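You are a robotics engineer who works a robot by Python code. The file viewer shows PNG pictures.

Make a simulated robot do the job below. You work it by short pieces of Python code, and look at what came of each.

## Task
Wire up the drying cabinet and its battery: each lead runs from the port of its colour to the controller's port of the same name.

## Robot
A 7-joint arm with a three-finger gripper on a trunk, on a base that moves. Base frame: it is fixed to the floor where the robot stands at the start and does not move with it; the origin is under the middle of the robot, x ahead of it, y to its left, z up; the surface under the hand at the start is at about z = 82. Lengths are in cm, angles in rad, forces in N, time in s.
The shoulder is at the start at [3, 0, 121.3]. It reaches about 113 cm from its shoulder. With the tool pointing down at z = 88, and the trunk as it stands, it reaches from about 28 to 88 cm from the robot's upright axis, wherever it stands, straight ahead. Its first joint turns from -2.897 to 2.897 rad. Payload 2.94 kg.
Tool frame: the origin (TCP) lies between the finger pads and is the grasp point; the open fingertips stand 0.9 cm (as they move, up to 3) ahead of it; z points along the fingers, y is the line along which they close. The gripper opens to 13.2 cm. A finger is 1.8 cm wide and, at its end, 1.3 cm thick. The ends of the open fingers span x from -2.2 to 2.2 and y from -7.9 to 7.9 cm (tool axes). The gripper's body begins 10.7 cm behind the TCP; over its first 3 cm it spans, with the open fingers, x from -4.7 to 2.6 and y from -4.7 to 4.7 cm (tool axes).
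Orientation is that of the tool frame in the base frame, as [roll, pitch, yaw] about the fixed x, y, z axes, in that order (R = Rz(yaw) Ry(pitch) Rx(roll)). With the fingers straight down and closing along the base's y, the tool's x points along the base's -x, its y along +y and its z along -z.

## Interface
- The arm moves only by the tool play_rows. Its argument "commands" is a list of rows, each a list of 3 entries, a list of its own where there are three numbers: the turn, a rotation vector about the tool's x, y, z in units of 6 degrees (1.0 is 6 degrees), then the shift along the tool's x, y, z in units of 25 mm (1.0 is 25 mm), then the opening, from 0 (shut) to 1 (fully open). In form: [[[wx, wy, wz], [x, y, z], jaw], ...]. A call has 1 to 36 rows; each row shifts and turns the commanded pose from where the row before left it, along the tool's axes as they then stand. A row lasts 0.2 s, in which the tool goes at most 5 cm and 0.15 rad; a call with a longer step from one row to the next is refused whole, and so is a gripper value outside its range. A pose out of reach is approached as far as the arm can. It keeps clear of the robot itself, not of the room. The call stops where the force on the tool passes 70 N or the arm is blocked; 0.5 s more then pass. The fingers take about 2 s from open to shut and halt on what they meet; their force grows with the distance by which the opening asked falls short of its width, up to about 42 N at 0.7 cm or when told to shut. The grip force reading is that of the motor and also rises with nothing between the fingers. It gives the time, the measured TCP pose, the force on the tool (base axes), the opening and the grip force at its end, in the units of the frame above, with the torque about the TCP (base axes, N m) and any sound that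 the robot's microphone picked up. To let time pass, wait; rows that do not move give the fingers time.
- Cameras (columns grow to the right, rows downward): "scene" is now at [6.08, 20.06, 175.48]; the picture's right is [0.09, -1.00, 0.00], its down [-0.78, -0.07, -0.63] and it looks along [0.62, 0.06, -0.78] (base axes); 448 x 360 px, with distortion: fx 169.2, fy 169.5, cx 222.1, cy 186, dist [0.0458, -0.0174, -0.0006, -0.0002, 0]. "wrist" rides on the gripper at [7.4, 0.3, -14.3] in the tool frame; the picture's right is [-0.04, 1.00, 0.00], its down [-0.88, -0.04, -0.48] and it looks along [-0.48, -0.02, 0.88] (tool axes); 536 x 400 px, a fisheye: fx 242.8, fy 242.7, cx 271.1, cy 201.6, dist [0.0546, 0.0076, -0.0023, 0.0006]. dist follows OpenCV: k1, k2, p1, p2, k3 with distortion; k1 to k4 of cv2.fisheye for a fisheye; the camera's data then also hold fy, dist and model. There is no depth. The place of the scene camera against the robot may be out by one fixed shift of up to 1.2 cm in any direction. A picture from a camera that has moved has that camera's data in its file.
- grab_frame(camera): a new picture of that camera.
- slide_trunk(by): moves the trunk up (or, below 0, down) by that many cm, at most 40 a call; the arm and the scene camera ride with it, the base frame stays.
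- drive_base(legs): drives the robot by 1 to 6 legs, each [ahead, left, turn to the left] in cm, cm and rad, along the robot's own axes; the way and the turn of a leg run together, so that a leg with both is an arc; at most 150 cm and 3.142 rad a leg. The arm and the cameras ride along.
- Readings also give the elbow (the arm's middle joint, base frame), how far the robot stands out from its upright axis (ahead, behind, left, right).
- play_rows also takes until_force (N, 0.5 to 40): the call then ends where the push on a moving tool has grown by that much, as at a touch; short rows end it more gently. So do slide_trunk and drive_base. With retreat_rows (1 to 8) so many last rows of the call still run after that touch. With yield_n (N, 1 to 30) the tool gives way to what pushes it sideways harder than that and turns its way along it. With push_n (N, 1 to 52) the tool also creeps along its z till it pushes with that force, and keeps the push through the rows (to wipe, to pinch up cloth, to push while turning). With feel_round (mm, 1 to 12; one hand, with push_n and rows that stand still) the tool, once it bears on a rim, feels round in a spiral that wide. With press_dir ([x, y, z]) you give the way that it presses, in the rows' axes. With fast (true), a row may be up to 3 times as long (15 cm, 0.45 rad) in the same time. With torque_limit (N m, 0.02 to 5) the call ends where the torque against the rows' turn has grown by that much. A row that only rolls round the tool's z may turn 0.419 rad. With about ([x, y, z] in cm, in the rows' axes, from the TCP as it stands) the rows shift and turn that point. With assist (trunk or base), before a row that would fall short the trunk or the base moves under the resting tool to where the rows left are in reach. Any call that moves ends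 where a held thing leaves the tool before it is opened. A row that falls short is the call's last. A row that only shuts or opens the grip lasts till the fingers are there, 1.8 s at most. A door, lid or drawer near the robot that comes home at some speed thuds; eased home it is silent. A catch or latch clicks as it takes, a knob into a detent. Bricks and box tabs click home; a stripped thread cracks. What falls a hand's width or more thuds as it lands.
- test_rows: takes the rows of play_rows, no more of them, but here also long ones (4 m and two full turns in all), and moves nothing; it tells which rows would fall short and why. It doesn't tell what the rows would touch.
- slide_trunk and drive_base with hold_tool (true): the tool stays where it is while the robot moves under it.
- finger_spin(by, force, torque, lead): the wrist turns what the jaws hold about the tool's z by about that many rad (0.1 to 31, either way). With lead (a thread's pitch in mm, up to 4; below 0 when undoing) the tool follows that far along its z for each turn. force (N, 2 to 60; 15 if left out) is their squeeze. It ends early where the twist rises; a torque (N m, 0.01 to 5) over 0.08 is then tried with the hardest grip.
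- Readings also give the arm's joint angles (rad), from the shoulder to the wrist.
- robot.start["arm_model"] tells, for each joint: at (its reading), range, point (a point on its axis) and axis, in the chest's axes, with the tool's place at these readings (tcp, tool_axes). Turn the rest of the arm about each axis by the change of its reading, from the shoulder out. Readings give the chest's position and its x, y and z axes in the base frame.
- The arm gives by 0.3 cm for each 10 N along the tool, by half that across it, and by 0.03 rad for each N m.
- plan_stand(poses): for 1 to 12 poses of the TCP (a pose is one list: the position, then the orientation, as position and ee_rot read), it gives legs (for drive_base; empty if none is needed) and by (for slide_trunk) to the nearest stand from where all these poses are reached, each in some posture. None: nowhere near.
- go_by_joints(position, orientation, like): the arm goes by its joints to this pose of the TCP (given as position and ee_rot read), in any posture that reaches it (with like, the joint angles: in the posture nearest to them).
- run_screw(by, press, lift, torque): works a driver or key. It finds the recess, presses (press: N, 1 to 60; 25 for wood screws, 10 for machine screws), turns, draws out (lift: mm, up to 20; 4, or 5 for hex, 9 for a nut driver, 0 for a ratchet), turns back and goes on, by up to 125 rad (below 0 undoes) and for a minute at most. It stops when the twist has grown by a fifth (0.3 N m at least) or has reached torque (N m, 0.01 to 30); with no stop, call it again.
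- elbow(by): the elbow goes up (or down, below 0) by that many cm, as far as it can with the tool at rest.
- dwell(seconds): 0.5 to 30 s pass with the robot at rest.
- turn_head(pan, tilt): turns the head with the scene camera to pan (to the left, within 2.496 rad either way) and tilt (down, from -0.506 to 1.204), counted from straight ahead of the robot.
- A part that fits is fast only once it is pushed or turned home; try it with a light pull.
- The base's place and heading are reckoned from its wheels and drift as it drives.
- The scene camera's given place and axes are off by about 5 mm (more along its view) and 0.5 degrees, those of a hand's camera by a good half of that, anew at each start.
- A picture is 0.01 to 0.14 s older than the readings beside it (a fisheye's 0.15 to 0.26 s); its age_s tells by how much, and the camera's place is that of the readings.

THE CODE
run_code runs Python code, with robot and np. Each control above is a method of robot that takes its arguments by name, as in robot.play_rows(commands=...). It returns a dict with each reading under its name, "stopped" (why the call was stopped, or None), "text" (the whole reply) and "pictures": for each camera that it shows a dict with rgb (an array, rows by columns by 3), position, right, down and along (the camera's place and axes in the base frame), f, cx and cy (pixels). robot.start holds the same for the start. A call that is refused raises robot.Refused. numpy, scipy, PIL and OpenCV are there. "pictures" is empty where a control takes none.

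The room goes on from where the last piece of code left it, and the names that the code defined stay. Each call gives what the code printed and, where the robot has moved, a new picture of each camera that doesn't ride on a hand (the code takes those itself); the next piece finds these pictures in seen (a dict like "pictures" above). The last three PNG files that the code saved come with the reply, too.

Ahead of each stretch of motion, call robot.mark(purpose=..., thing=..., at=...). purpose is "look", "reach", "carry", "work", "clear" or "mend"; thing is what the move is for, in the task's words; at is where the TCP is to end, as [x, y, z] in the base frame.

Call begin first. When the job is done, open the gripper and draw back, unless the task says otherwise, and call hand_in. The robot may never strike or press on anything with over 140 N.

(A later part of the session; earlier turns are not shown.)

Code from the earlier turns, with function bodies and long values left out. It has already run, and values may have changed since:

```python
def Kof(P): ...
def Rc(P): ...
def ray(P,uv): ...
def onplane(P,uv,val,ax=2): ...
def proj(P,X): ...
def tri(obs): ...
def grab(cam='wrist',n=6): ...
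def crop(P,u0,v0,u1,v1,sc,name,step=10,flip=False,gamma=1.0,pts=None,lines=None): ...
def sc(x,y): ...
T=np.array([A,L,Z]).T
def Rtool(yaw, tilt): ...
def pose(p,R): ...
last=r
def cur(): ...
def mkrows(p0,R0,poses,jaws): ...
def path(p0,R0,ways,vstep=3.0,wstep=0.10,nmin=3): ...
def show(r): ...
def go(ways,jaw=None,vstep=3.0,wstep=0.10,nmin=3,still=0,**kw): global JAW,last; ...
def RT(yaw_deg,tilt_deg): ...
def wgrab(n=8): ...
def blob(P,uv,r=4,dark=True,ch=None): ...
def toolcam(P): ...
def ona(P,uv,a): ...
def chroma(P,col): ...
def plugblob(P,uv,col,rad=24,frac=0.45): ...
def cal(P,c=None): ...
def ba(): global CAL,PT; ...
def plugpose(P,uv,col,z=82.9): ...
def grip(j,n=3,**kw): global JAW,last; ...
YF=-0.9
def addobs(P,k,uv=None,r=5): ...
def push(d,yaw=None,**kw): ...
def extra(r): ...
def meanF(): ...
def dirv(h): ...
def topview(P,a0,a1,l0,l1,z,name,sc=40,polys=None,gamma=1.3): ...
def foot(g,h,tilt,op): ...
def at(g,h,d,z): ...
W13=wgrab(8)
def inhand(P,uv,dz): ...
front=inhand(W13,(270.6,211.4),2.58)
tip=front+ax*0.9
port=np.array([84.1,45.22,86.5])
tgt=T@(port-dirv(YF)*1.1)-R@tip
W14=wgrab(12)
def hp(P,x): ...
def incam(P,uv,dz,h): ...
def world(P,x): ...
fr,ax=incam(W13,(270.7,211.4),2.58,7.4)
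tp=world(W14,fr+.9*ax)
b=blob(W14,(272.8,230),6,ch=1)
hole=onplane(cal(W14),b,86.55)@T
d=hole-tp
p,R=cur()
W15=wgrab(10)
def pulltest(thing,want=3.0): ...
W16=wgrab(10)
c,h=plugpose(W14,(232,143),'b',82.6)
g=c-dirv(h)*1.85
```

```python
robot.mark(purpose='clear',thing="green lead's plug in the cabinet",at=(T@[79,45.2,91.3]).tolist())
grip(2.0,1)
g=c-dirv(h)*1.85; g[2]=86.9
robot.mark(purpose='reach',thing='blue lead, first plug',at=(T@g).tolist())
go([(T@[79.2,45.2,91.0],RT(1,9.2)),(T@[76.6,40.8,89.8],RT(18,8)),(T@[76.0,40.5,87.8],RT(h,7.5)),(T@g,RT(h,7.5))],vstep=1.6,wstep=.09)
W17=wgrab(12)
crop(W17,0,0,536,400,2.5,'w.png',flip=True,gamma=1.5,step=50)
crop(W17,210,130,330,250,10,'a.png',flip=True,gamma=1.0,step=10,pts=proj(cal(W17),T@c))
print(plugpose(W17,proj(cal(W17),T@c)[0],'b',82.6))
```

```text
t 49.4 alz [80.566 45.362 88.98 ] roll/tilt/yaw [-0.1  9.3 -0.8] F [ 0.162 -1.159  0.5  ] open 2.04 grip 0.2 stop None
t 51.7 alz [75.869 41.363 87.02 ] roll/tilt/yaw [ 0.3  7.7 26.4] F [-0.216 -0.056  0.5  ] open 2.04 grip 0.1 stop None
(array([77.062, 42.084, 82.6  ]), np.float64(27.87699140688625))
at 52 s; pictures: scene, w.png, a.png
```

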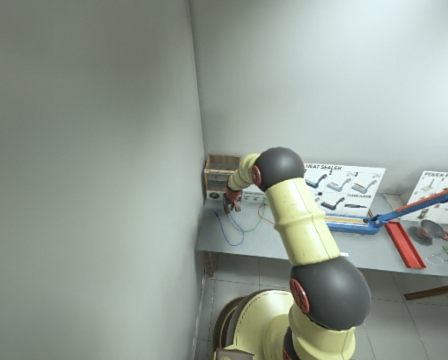

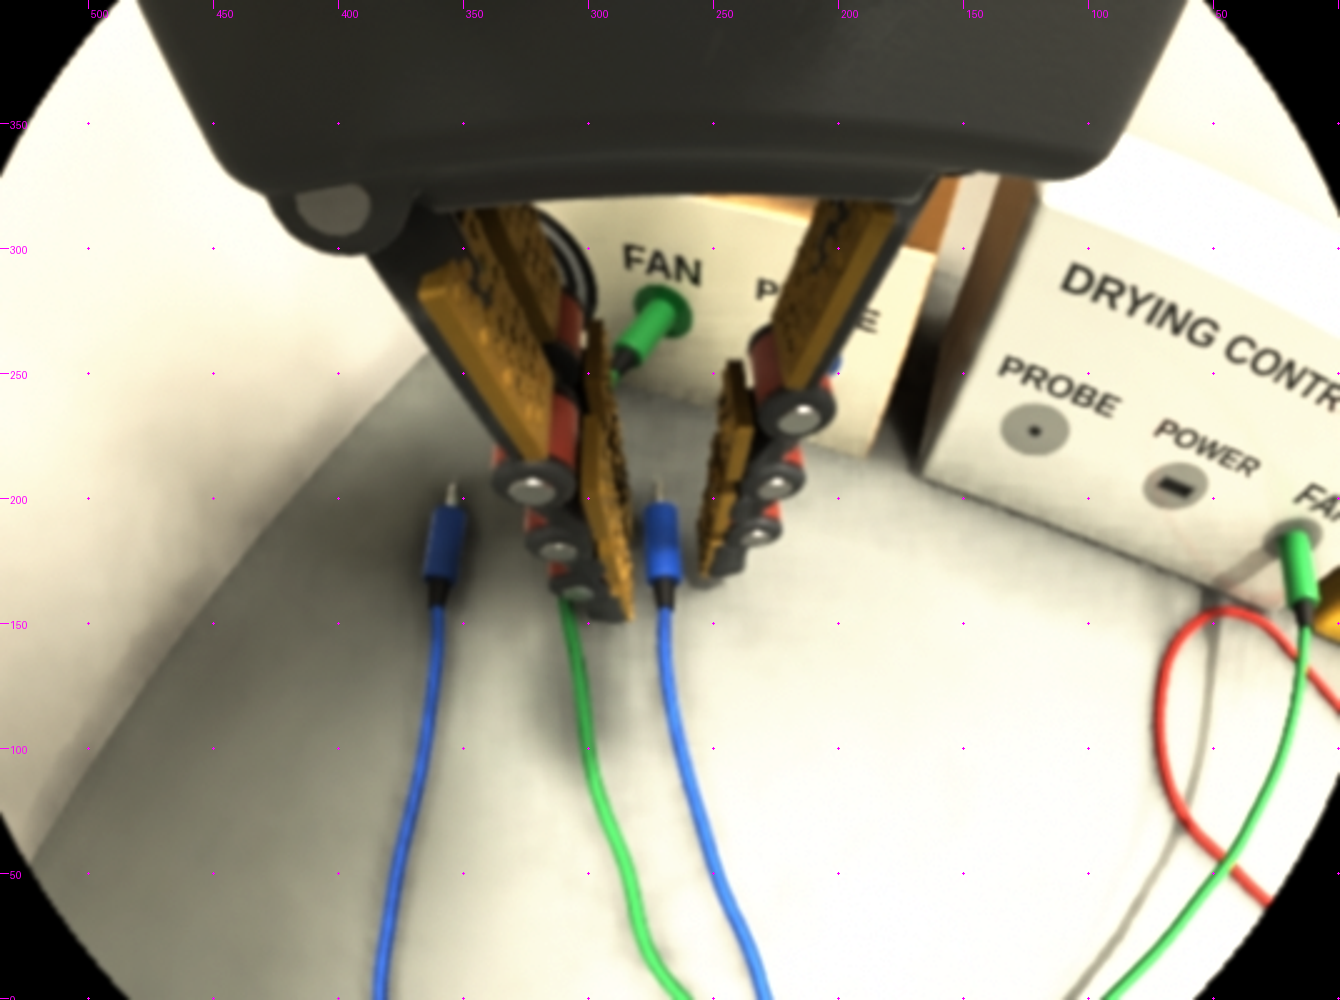

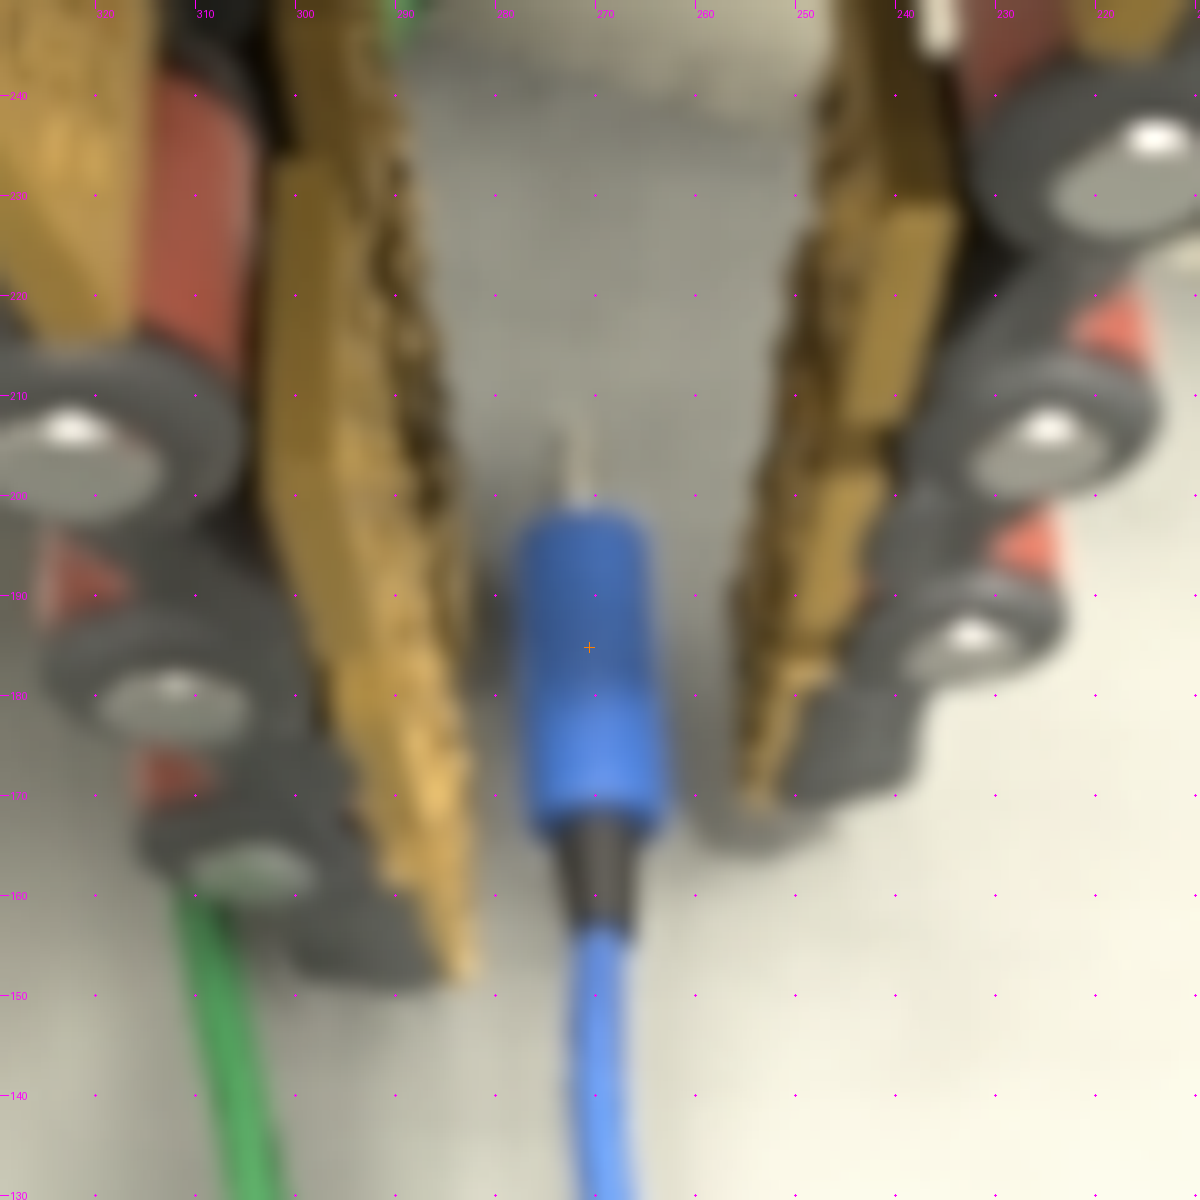

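```python
c,h=plugpose(W17,(270.3,182),'b',82.6); h=27.3
g=c-dirv(h)*1.85+dirv(h+90)*0.05; g[2]=84.95
robot.mark(purpose='reach',thing='blue lead, first plug',at=(T@g).tolist())
R=RT(h,7.5)
go([(at(g,h,0,86.0),R),(T@g,R)],vstep=0.3,until_force=3,still=1);extra(last)
W18=wgrab(8)
cc,hh=plugpose(W18,(270,198),'b',last['position'][2]-2.56);dd=(cc-W18['tcp']@T);print(dd@dirv(h),dd@dirv(h+90),hh)
crop(W18,210,130,330,250,10,'a.png',flip=True,gamma=1.0,step=10)
if last['position'][2]<85.3 and 1.6<dd@dirv(h)<2.15:
    grip(0,2);extra(last)
    W19=wgrab(8)
    crop(W19,225,160,315,260,12,'b.png',flip=True,gamma=1.0,step=10)
```

```text
t 54.0 alz [75.209 41.381 85.03 ] roll/tilt/yaw [-0.3  7.2 27.5] F [-0.021 -0.098  0.9  ] open 2.04 grip 0.2 stop stopped in row 9: the force on the tool changed by as much as was asked; the commanded pose now lies on the row's line, as far along as the tool got
['wrist_torque: [-0.02, -0.01, 0.02]', "stopped in row 9: the force on the tool changed by as much as was asked; the commanded pose now lies on the row's line, as far along as the tool got"]
2.2950694814143224 -0.3186206016693098 24.93568962854634
at 54 s; pictures: scene, a.png
```

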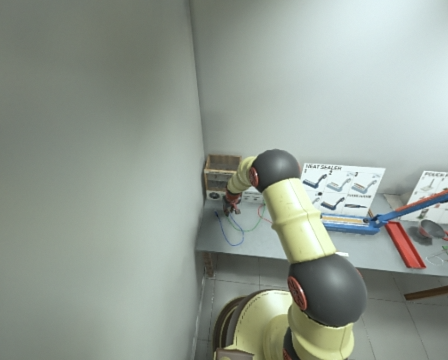

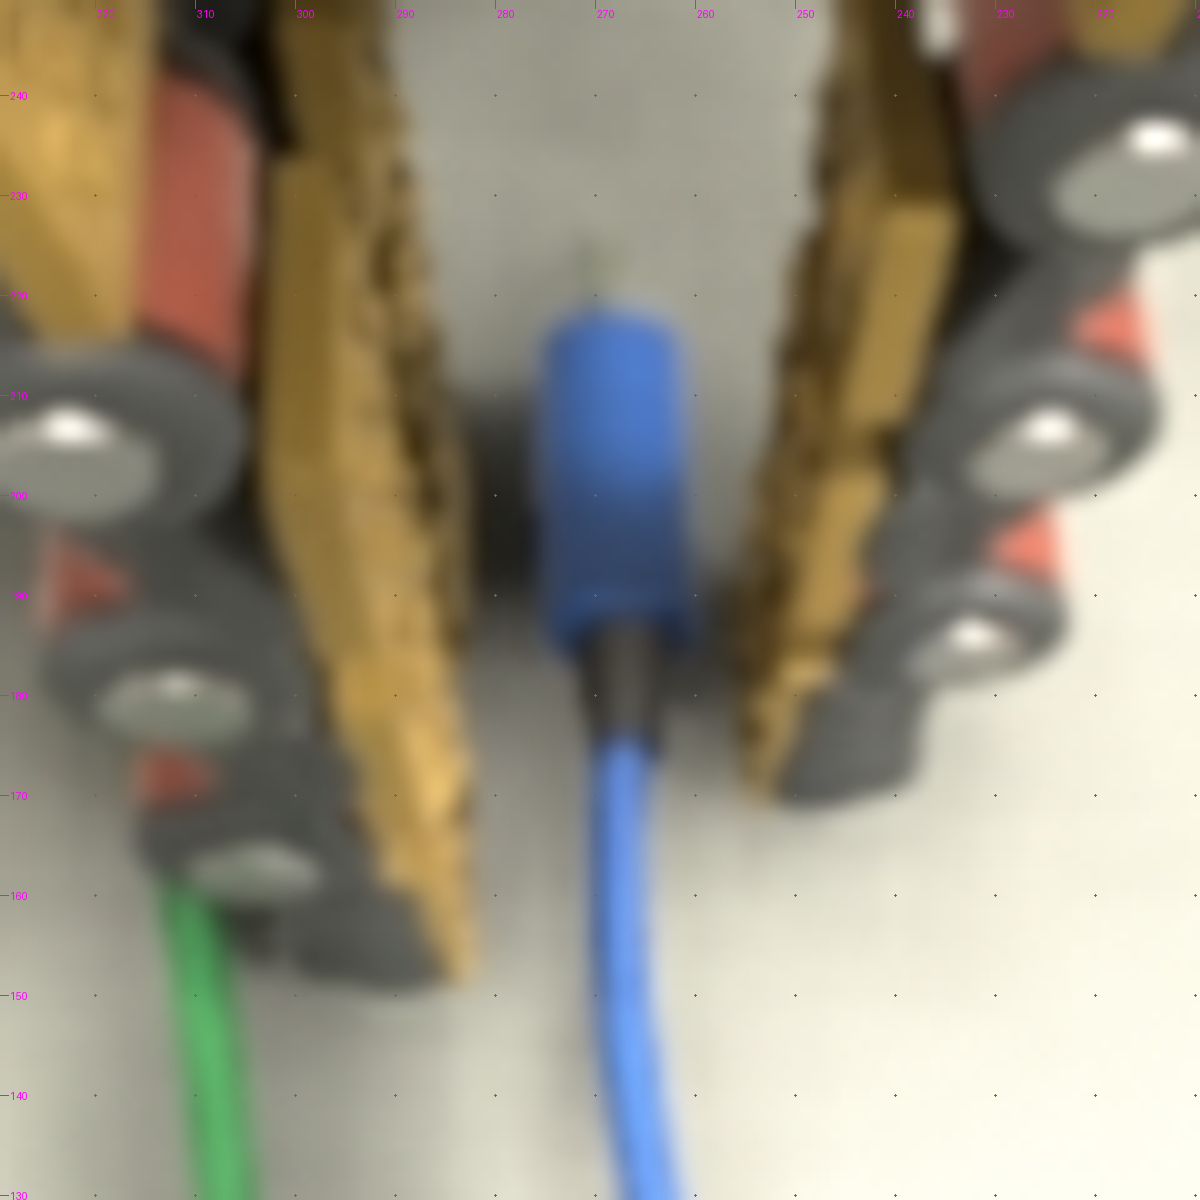

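```python
p,R=cur()
go([(p+T@(dirv(h)*0.15+dirv(h+90)*-0.08+[0,0,0.03]),R)],jaw=0,nmin=2,still=4);extra(last)
W19=wgrab(10)
crop(W19,225,160,315,260,12,'b.png',flip=True,gamma=1.0,step=10)
print(onplane(cal(W17),(271.8,207.5),82.6)@T,onplane(cal(W17),(271,194.3),82.6)@T)
print(onplane(cal(W14),(327.7,127.7),82.6)@T,onplane(cal(W14),(321,115.5),82.6)@T)
```

```text
t 56.2 alz [75.377 41.355 85.14 ] roll/tilt/yaw [-0.4  7.2 27.5] F [ 0.293 -0.063 -0.1  ] open 1.16 grip 42.3 stop None
['mean force: [0.01, -0.24, -0.02]', 'wrist_torque: [0.03, -0.02, 0.0]']
[79.517 43.297 82.6  ] [78.21  42.636 82.6  ]
[76.49  50.422 82.6  ] [75.392 49.794 82.6  ]
at 56 s; pictures: scene, b.png
```

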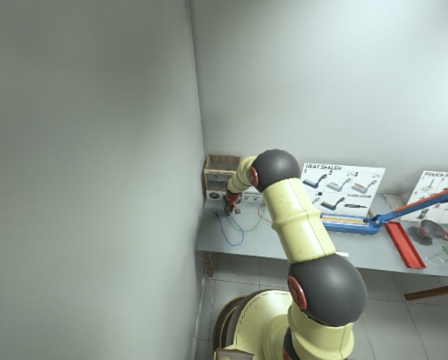

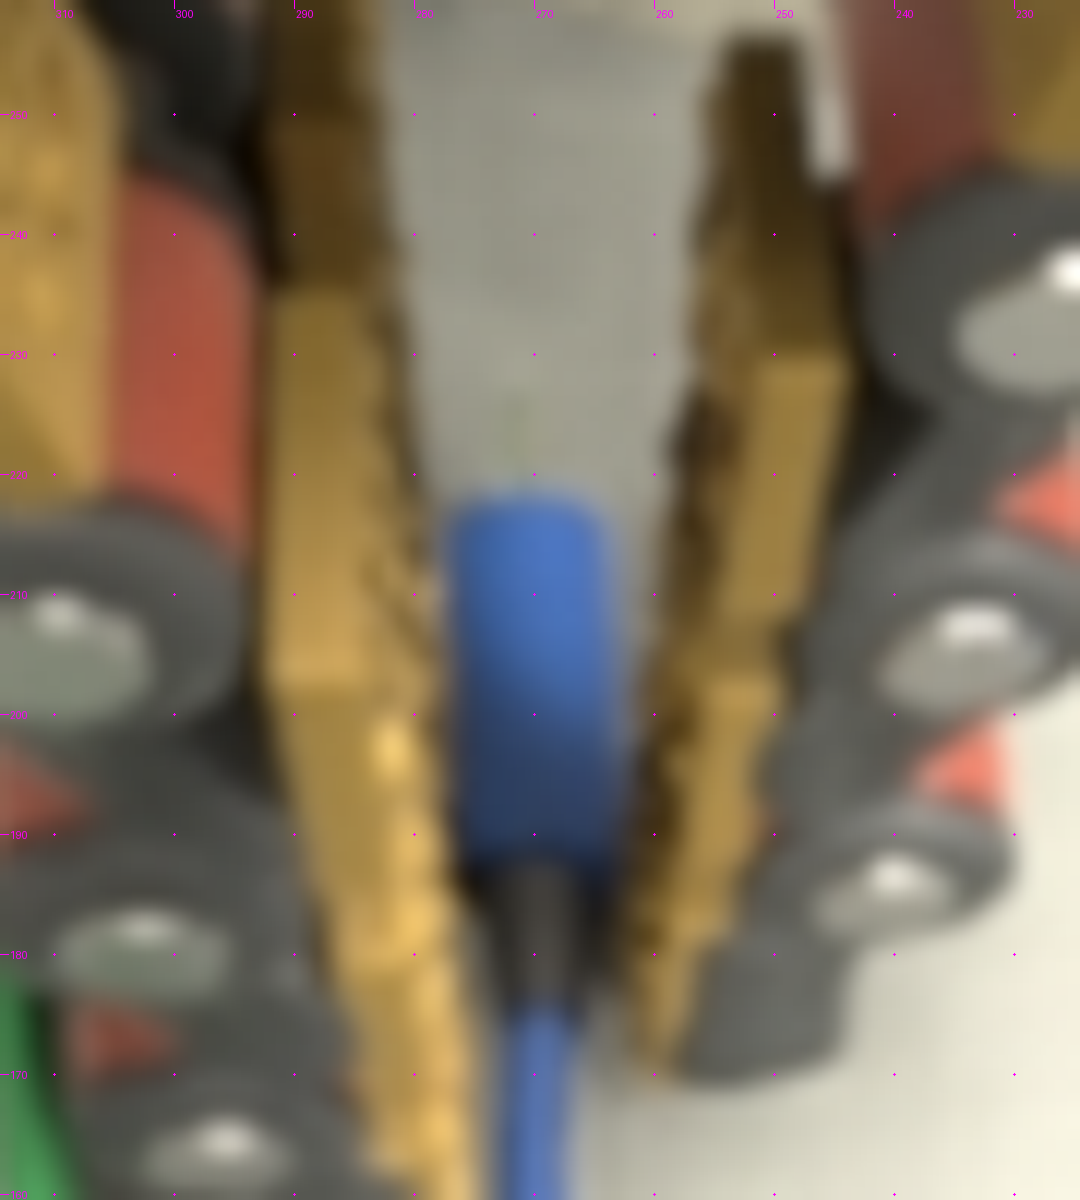

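```python
fr,ax=incam(W19,(270.6,213.2),2.58,26.5); PL=1.4
def tooloff(P,x): return P['R'].T@(T@world(P,x)-P['tcp'])
tip=tooloff(W19,fr+PL*ax)
R=RT(YF+0.7,8.0); port=np.array([83.95,31.25,86.5]); print(T.T@R@tooloff(W19,fr))
tgt=T@(port-dirv(YF)*1.1)-R@tip
robot.mark(purpose='carry',thing="blue lead's plug to the controller's PROBE port",at=tgt.tolist())
go([(T@[75.5,39.8,87.3],RT(24,7.4)),(T@[76.6,32.6,88.9],RT(3,8)),(tgt,R)],vstep=1.6,wstep=.08)
W20=wgrab(12)
def cp(P,x): return proj(cal(P),T@world(P,x))[0]
crop(W20,0,0,536,400,2.5,'w.png',flip=True,gamma=1.5,step=50)
crop(W20,225,160,315,260,12,'a.png',flip=True,gamma=1.0,step=10,pts=[proj(cal(W20),T@port)[0],cp(W20,fr+PL*ax)])
tp=world(W20,fr+PL*ax); b=blob(W20,proj(cal(W20),T@port)[0],5,ch=1)
hole=onplane(cal(W20),b,86.5)@T
print(b,tp,hole,ona(cal(W20),b,83.95), Rc(cal(W20))@ax@T)
```

```text
[ 3.399  0.056 -2.528]
t 58.6 alz [78.078 31.291 89.18 ] roll/tilt/yaw [ 0.5  8.1 -0.3] F [-0.196  0.042  0.1  ] open 1.16 grip 41.0 stop None
[274.023 233.798] [82.913 31.186 86.704] [84.094 31.406 86.5  ] [83.95  31.408 86.648] [ 1.    -0.019  0.015]
at 59 s; pictures: scene, w.png, a.png
```

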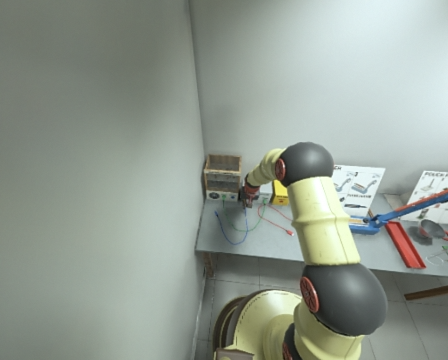

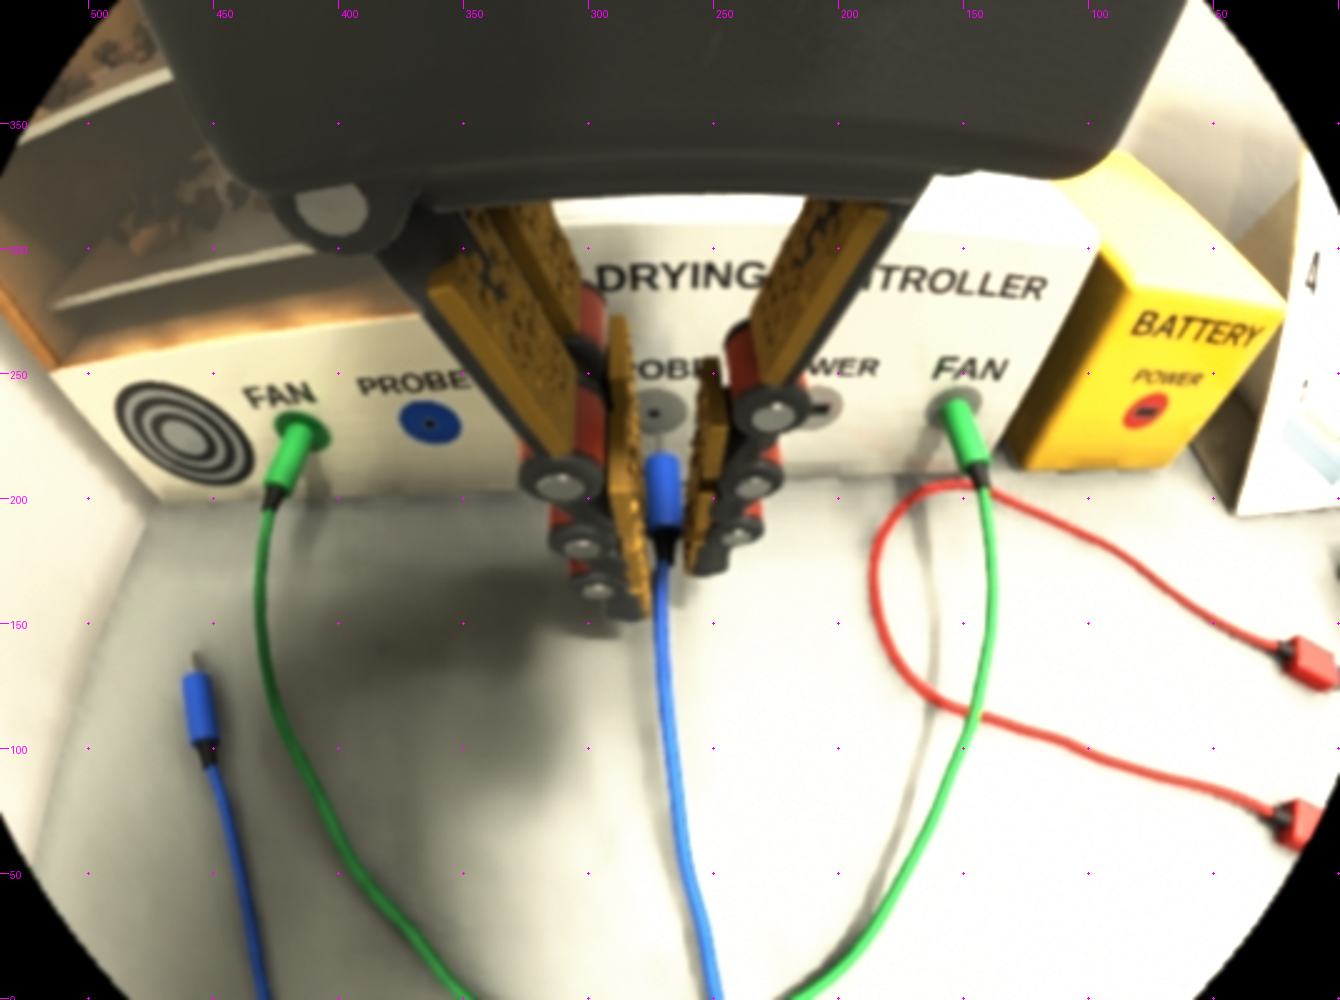

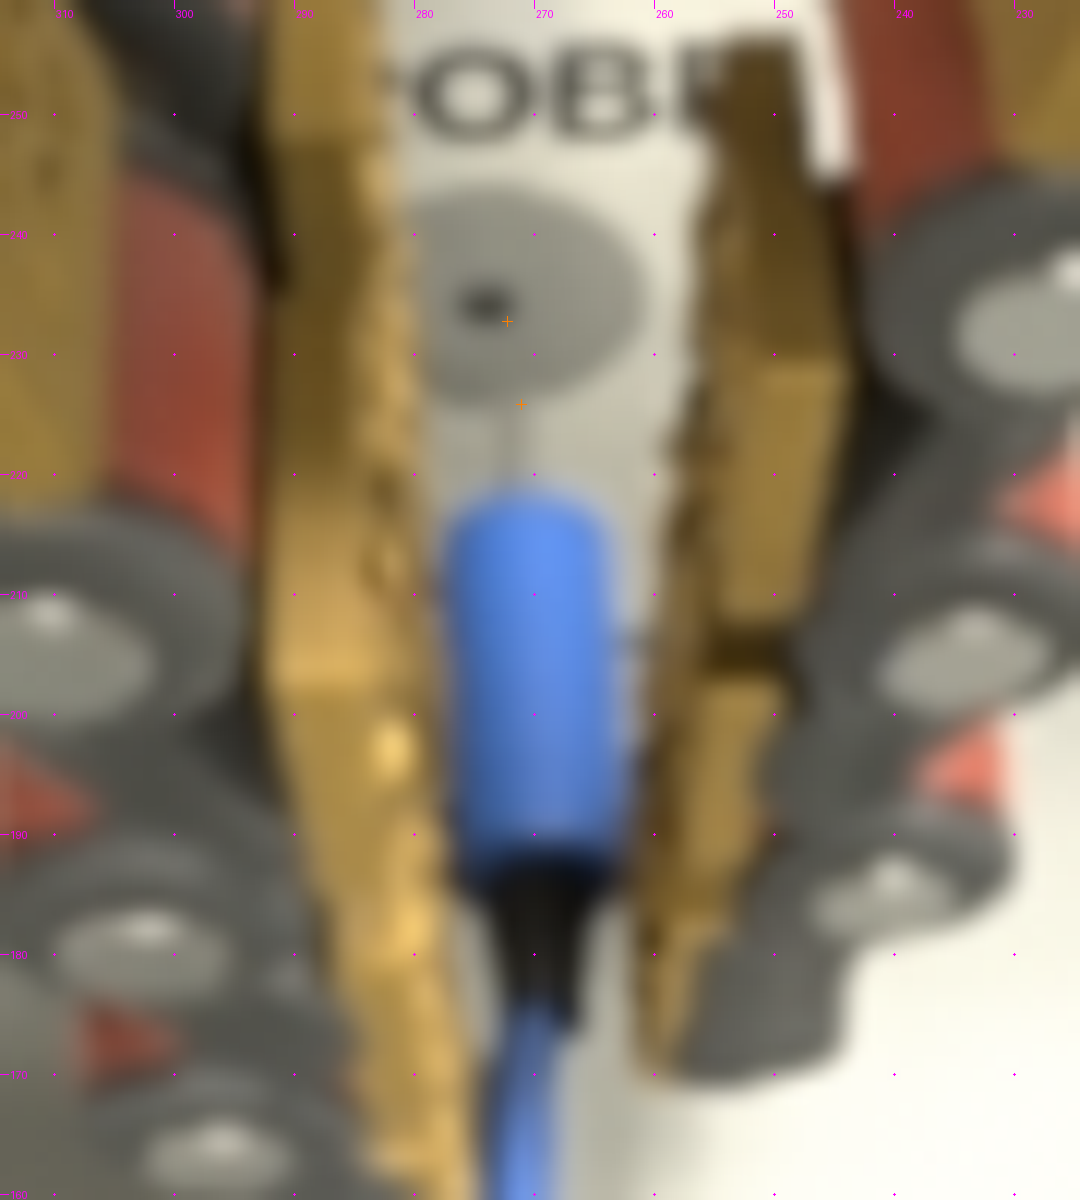

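```python
ax=ax+np.array([0.02,0,0])
tp=world(W20,fr+PL*ax); hole=onplane(cal(W20),b,86.53)@T
d=hole-tp; p,R=cur()
robot.mark(purpose='work',thing="blue lead's plug into the controller's PROBE port",at=(p+T@(d+dirv(YF)*PL)).tolist())
go([(p+T@(d-dirv(YF)*.5),R)],vstep=0.3)
W21=wgrab(10)
tp=world(W21,fr+PL*ax); b=blob(W21,proj(cal(W21),T@hole)[0],4,ch=1); hole2=onplane(cal(W21),b,86.52)@T
print(b,tp,hole2)
crop(W21,225,160,315,260,12,'a.png',flip=True,gamma=1.0,step=10,pts=[b,cp(W21,fr+PL*ax)])
d=hole2-tp; p,R=cur()
if np.linalg.norm(hole2-hole)<.35:
    go([(p+T@(d-dirv(YF)*.2),R),(p+T@(d+dirv(YF)*PL),R)],vstep=0.17,until_force=4);extra(last)
    W22=wgrab(10); print('tip',world(W22,fr+PL*ax))
    crop(W22,225,160,315,260,12,'b.png',flip=True,gamma=1.0,step=10)
```

```text
t 59.7 alz [78.888 31.303 88.88 ] roll/tilt/yaw [ 0.5  8.1 -0.2] F [-0.685  0.146  0.5  ] open 1.16 grip 41.7 stop None
[271.184 231.42 ] [83.669 31.407 86.362] [84.19  31.366 86.52 ]
t 62.0 alz [79.782 31.225 89.02 ] roll/tilt/yaw [ 0.5  8.1 -0.2] F [-0.734  0.872 -0.8  ] open 1.16 grip 41.8 stop stopped in row 9: the force on the tool changed by as much as was asked; the commanded pose now lies on the row's line, as far along as the tool got
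['wrist_torque: [0.01, 0.06, 0.02]', "stopped in row 9: the force on the tool changed by as much as was asked; the commanded pose now lies on the row's line, as far along as the tool got"]
tip [84.492 31.288 86.583]
at 62 s; pictures: scene, a.png, b.png
```

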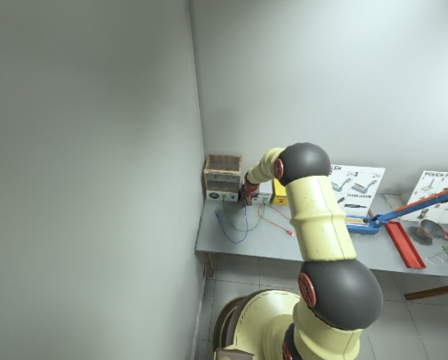

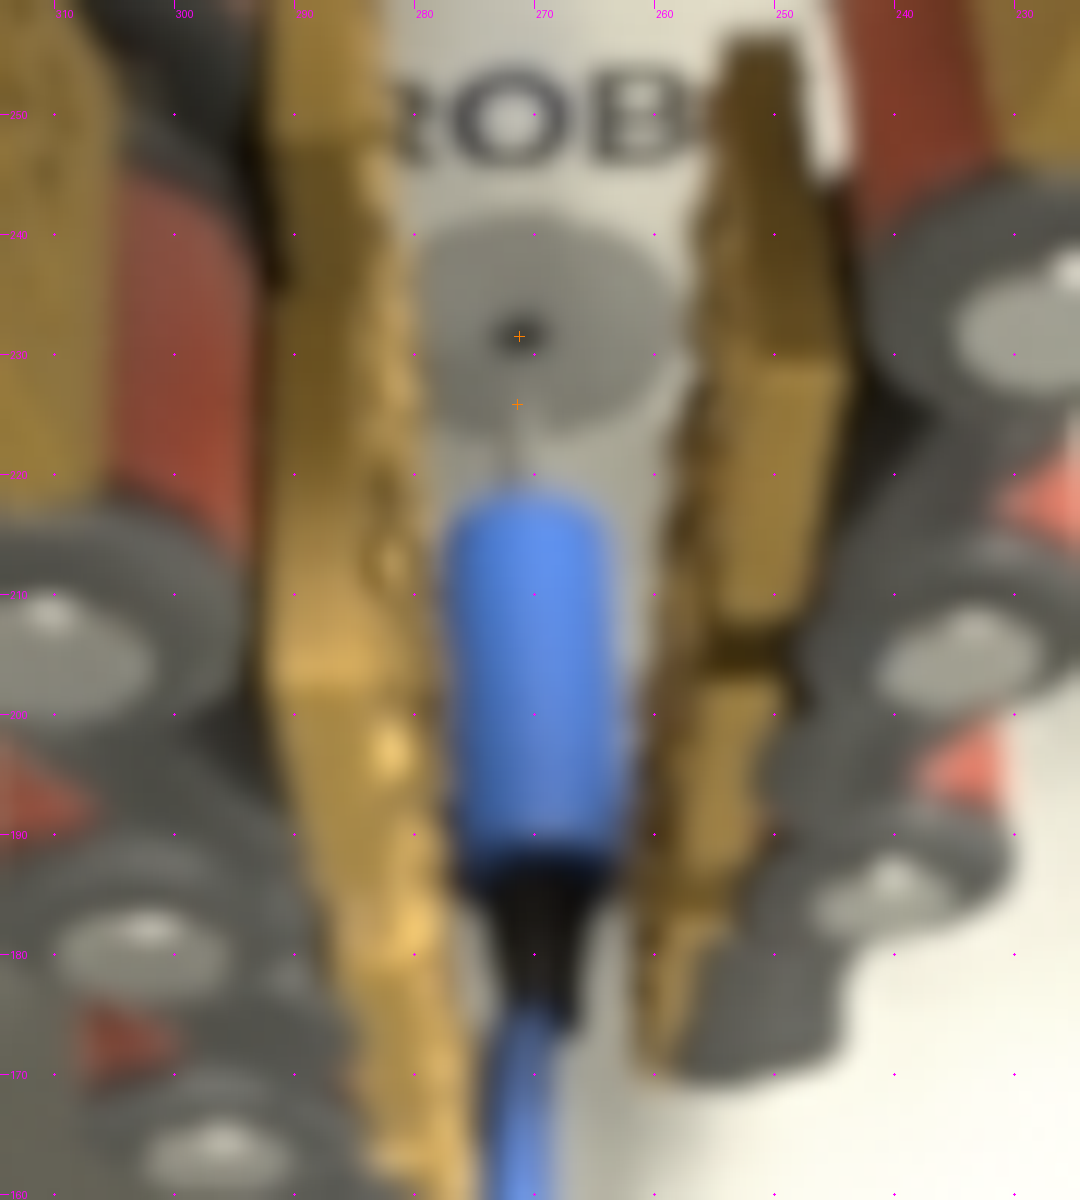

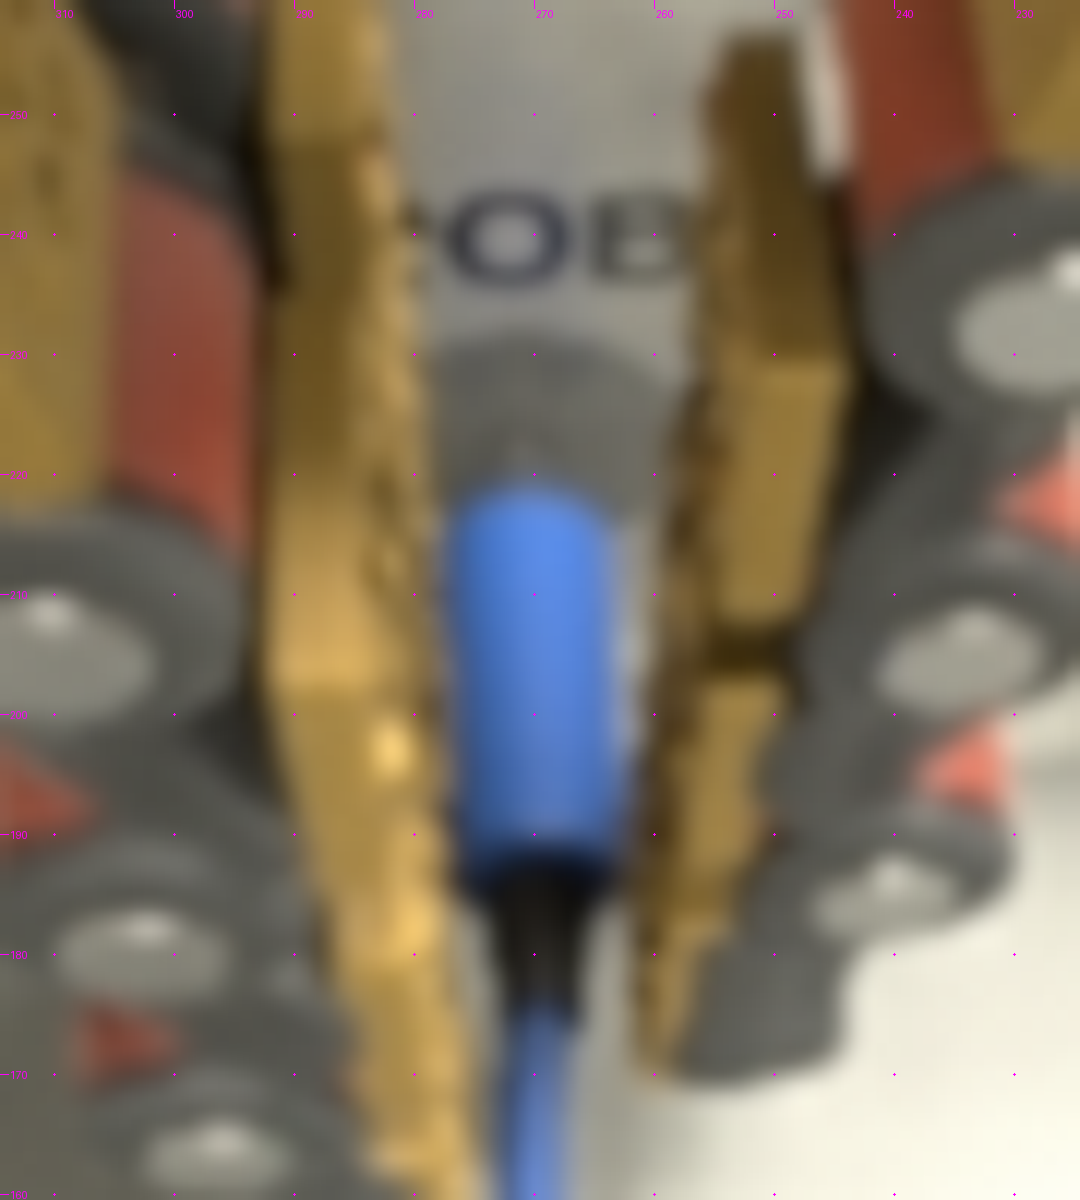

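```python
push(1.35,vstep=0.15,until_force=18,still=3); extra(last); print(meanF())
if 'snap' in last['text'] or 'click' in last['text']: pulltest("the blue lead's plug",3.5)
W23=wgrab(10)
crop(W23,225,160,315,260,12,'a.png',flip=True,gamma=1.0,step=10)
crop(W23,0,0,536,400,2.5,'w.png',flip=True,gamma=1.5,step=50)
print('front',world(W23,fr))
c,h=plugpose(W20,(456,117),'b',82.6);print(c,h)
g=c-dirv(h)*1.85; g[2]=85.1
topview(W20,64,86,34,58,82.4,'b.png',polys=foot(g,h,8,2.0))
```

```text
t 65.0 alz [80.494 31.4   88.99 ] roll/tilt/yaw [ 0.3  7.5 -0.2] F [-8.863  0.151  2.3  ] open 1.16 grip 42.1 stop None
['mean force: [-9.34, -1.5, 2.29]', 'wrist_torque: [-0.03, 0.16, -0.01]', 'heard: snap']
[-9.447  0.48   2.29 ]
t 66.6 alz [80.634 31.339 89.12 ] roll/tilt/yaw [ 0.3  8.1 -0.4] F [ 1.698 -0.669 -2.7  ] open 1.16 grip 42.4 stop None
['mean force: [2.12, -1.07, -2.37]', 'wrist_torque: [-0.02, 0.0, -0.1]']
pull [ 1.85  -1.488 -2.37 ]
front [83.915 31.264 86.406]
[74.086 49.375 82.6  ] 28.244629340573578
at 67 s; pictures: scene, a.png, w.png, b.png
```

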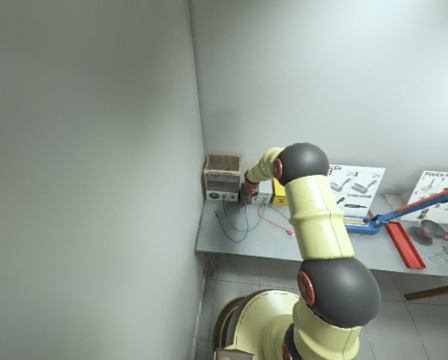

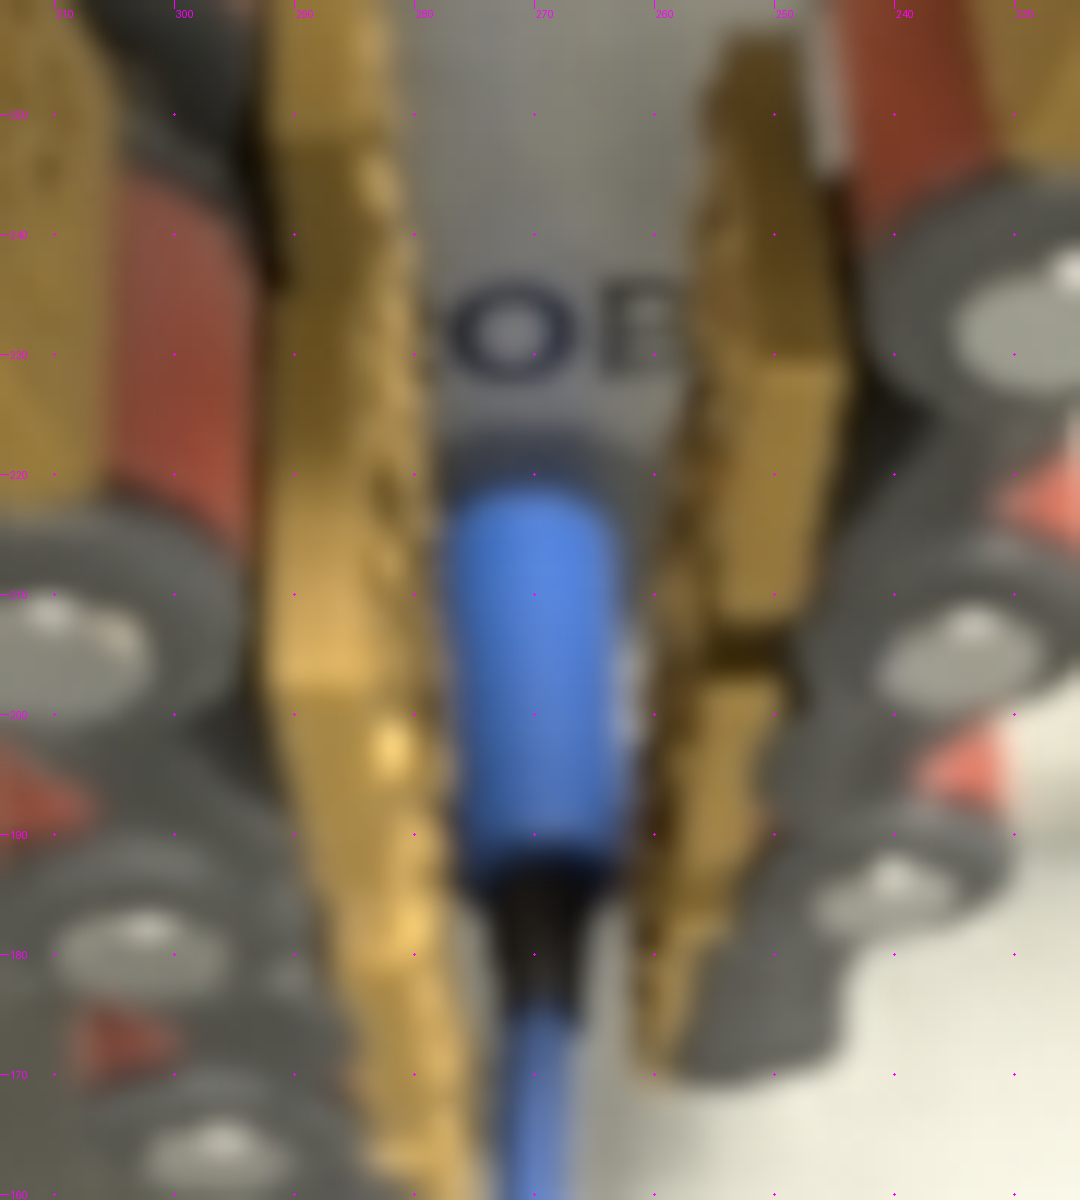

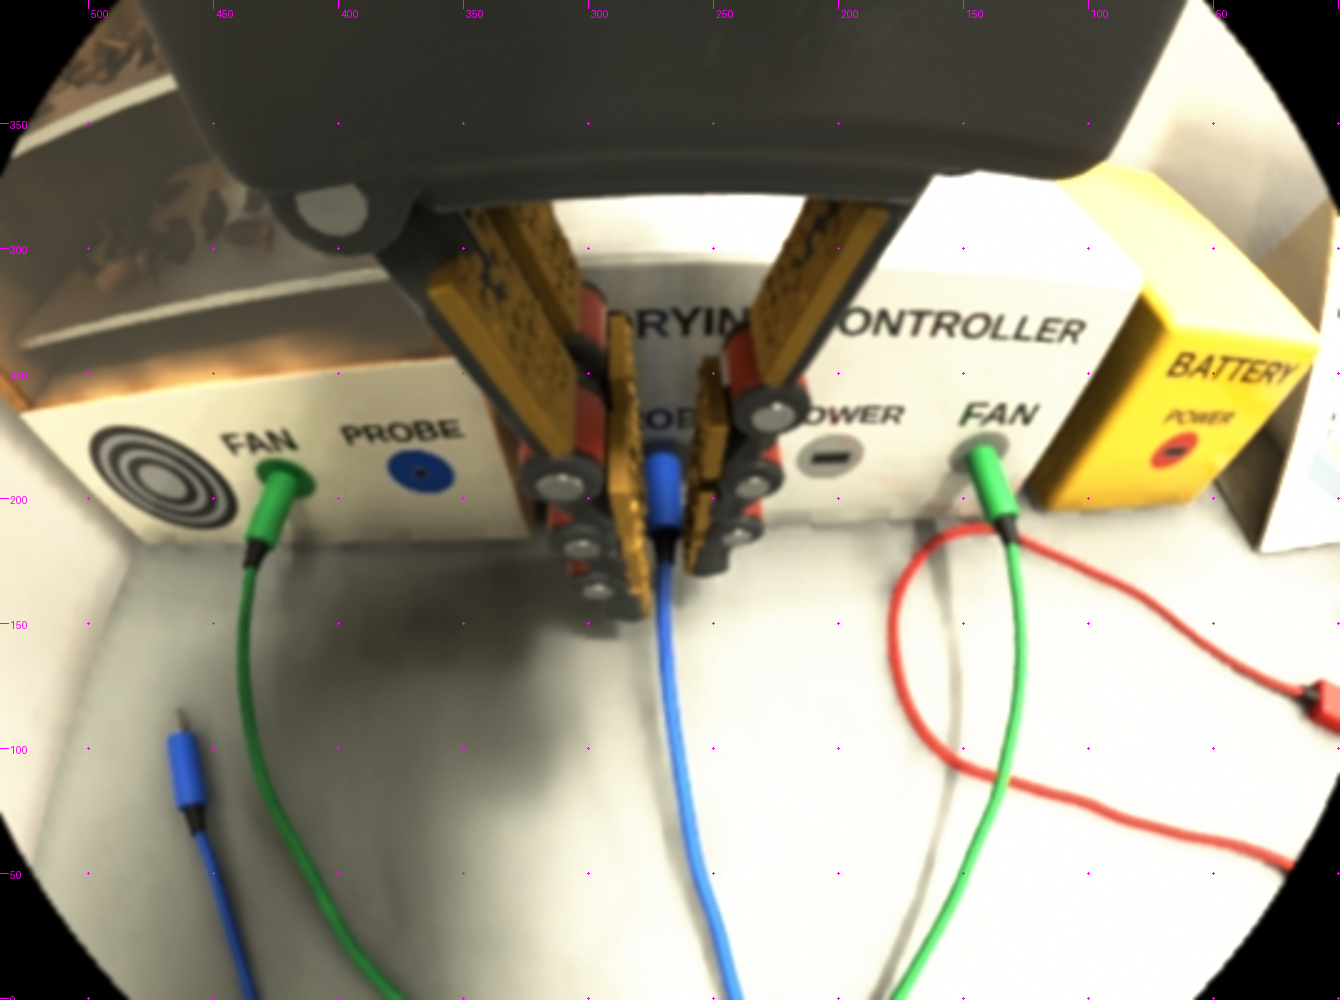

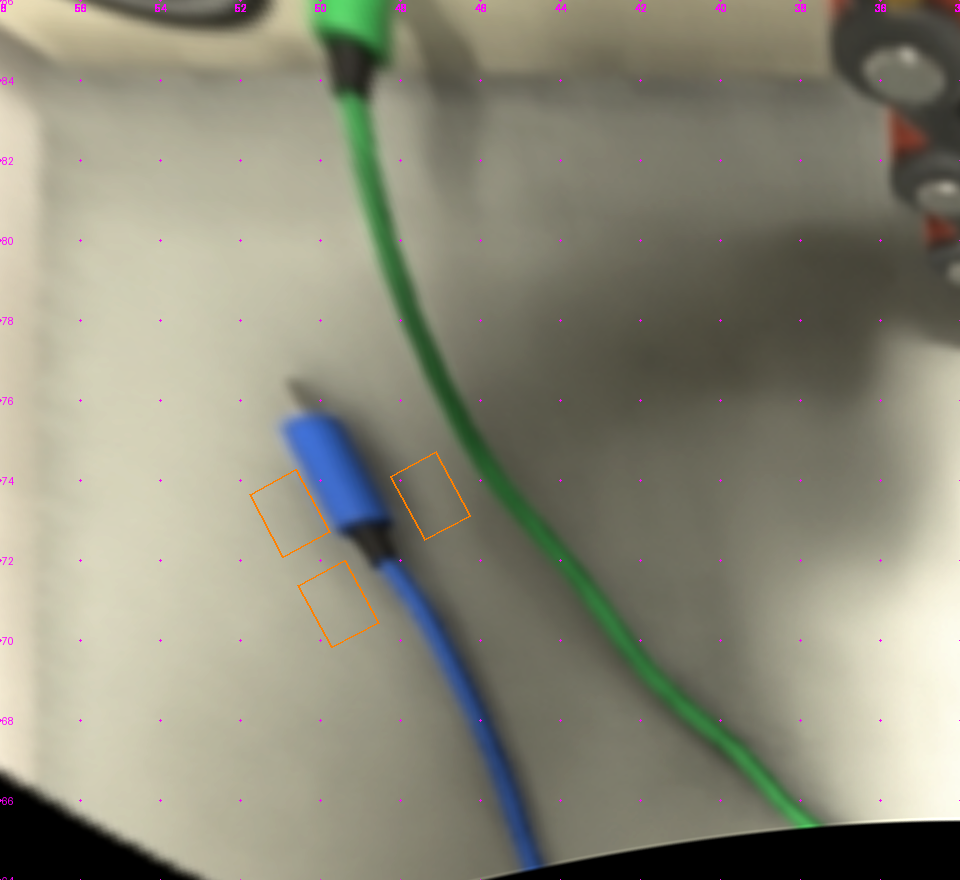

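```python
robot.mark(purpose='clear',thing="blue lead's plug in the controller",at=(T@[79,31.4,91.3]).tolist())
grip(2.2,1)
c=np.array([74.1,49.22,82.6]);h=28.1
g=c-dirv(h)*1.75; g[2]=86.9
robot.mark(purpose='reach',thing='blue lead, second plug',at=(T@g).tolist())
go([(T@[79.0,31.6,91.2],RT(1,8)),(T@[73.2,45.5,91],RT(23,8)),(at(g,h,0,88.8),RT(h,8)),(T@g,RT(h,8))],vstep=2.4,wstep=.09)
W24=wgrab(12)
crop(W24,0,0,536,400,2.5,'w.png',flip=True,gamma=1.5,step=50)
crop(W24,210,130,330,250,10,'a.png',flip=True,gamma=1.0,step=10,pts=proj(cal(W24),T@c))
print(plugpose(W24,proj(cal(W24),T@c)[0],'b',82.6))
```

```text
t 67.5 alz [80.478 31.373 89.   ] roll/tilt/yaw [ 0.3  8.1 -0.4] F [ 0.266 -0.67  -0.1  ] open 2.23 grip 0.1 stop None
t 70.2 alz [72.338 48.302 86.98 ] roll/tilt/yaw [ 0.1  8.  28.2] F [ 0.071 -0.629 -0.1  ] open 2.23 grip 0.1 stop None
(array([74.075, 49.142, 82.6  ]), np.float64(27.674093718638797))
at 70 s; pictures: scene, w.png, a.png
```

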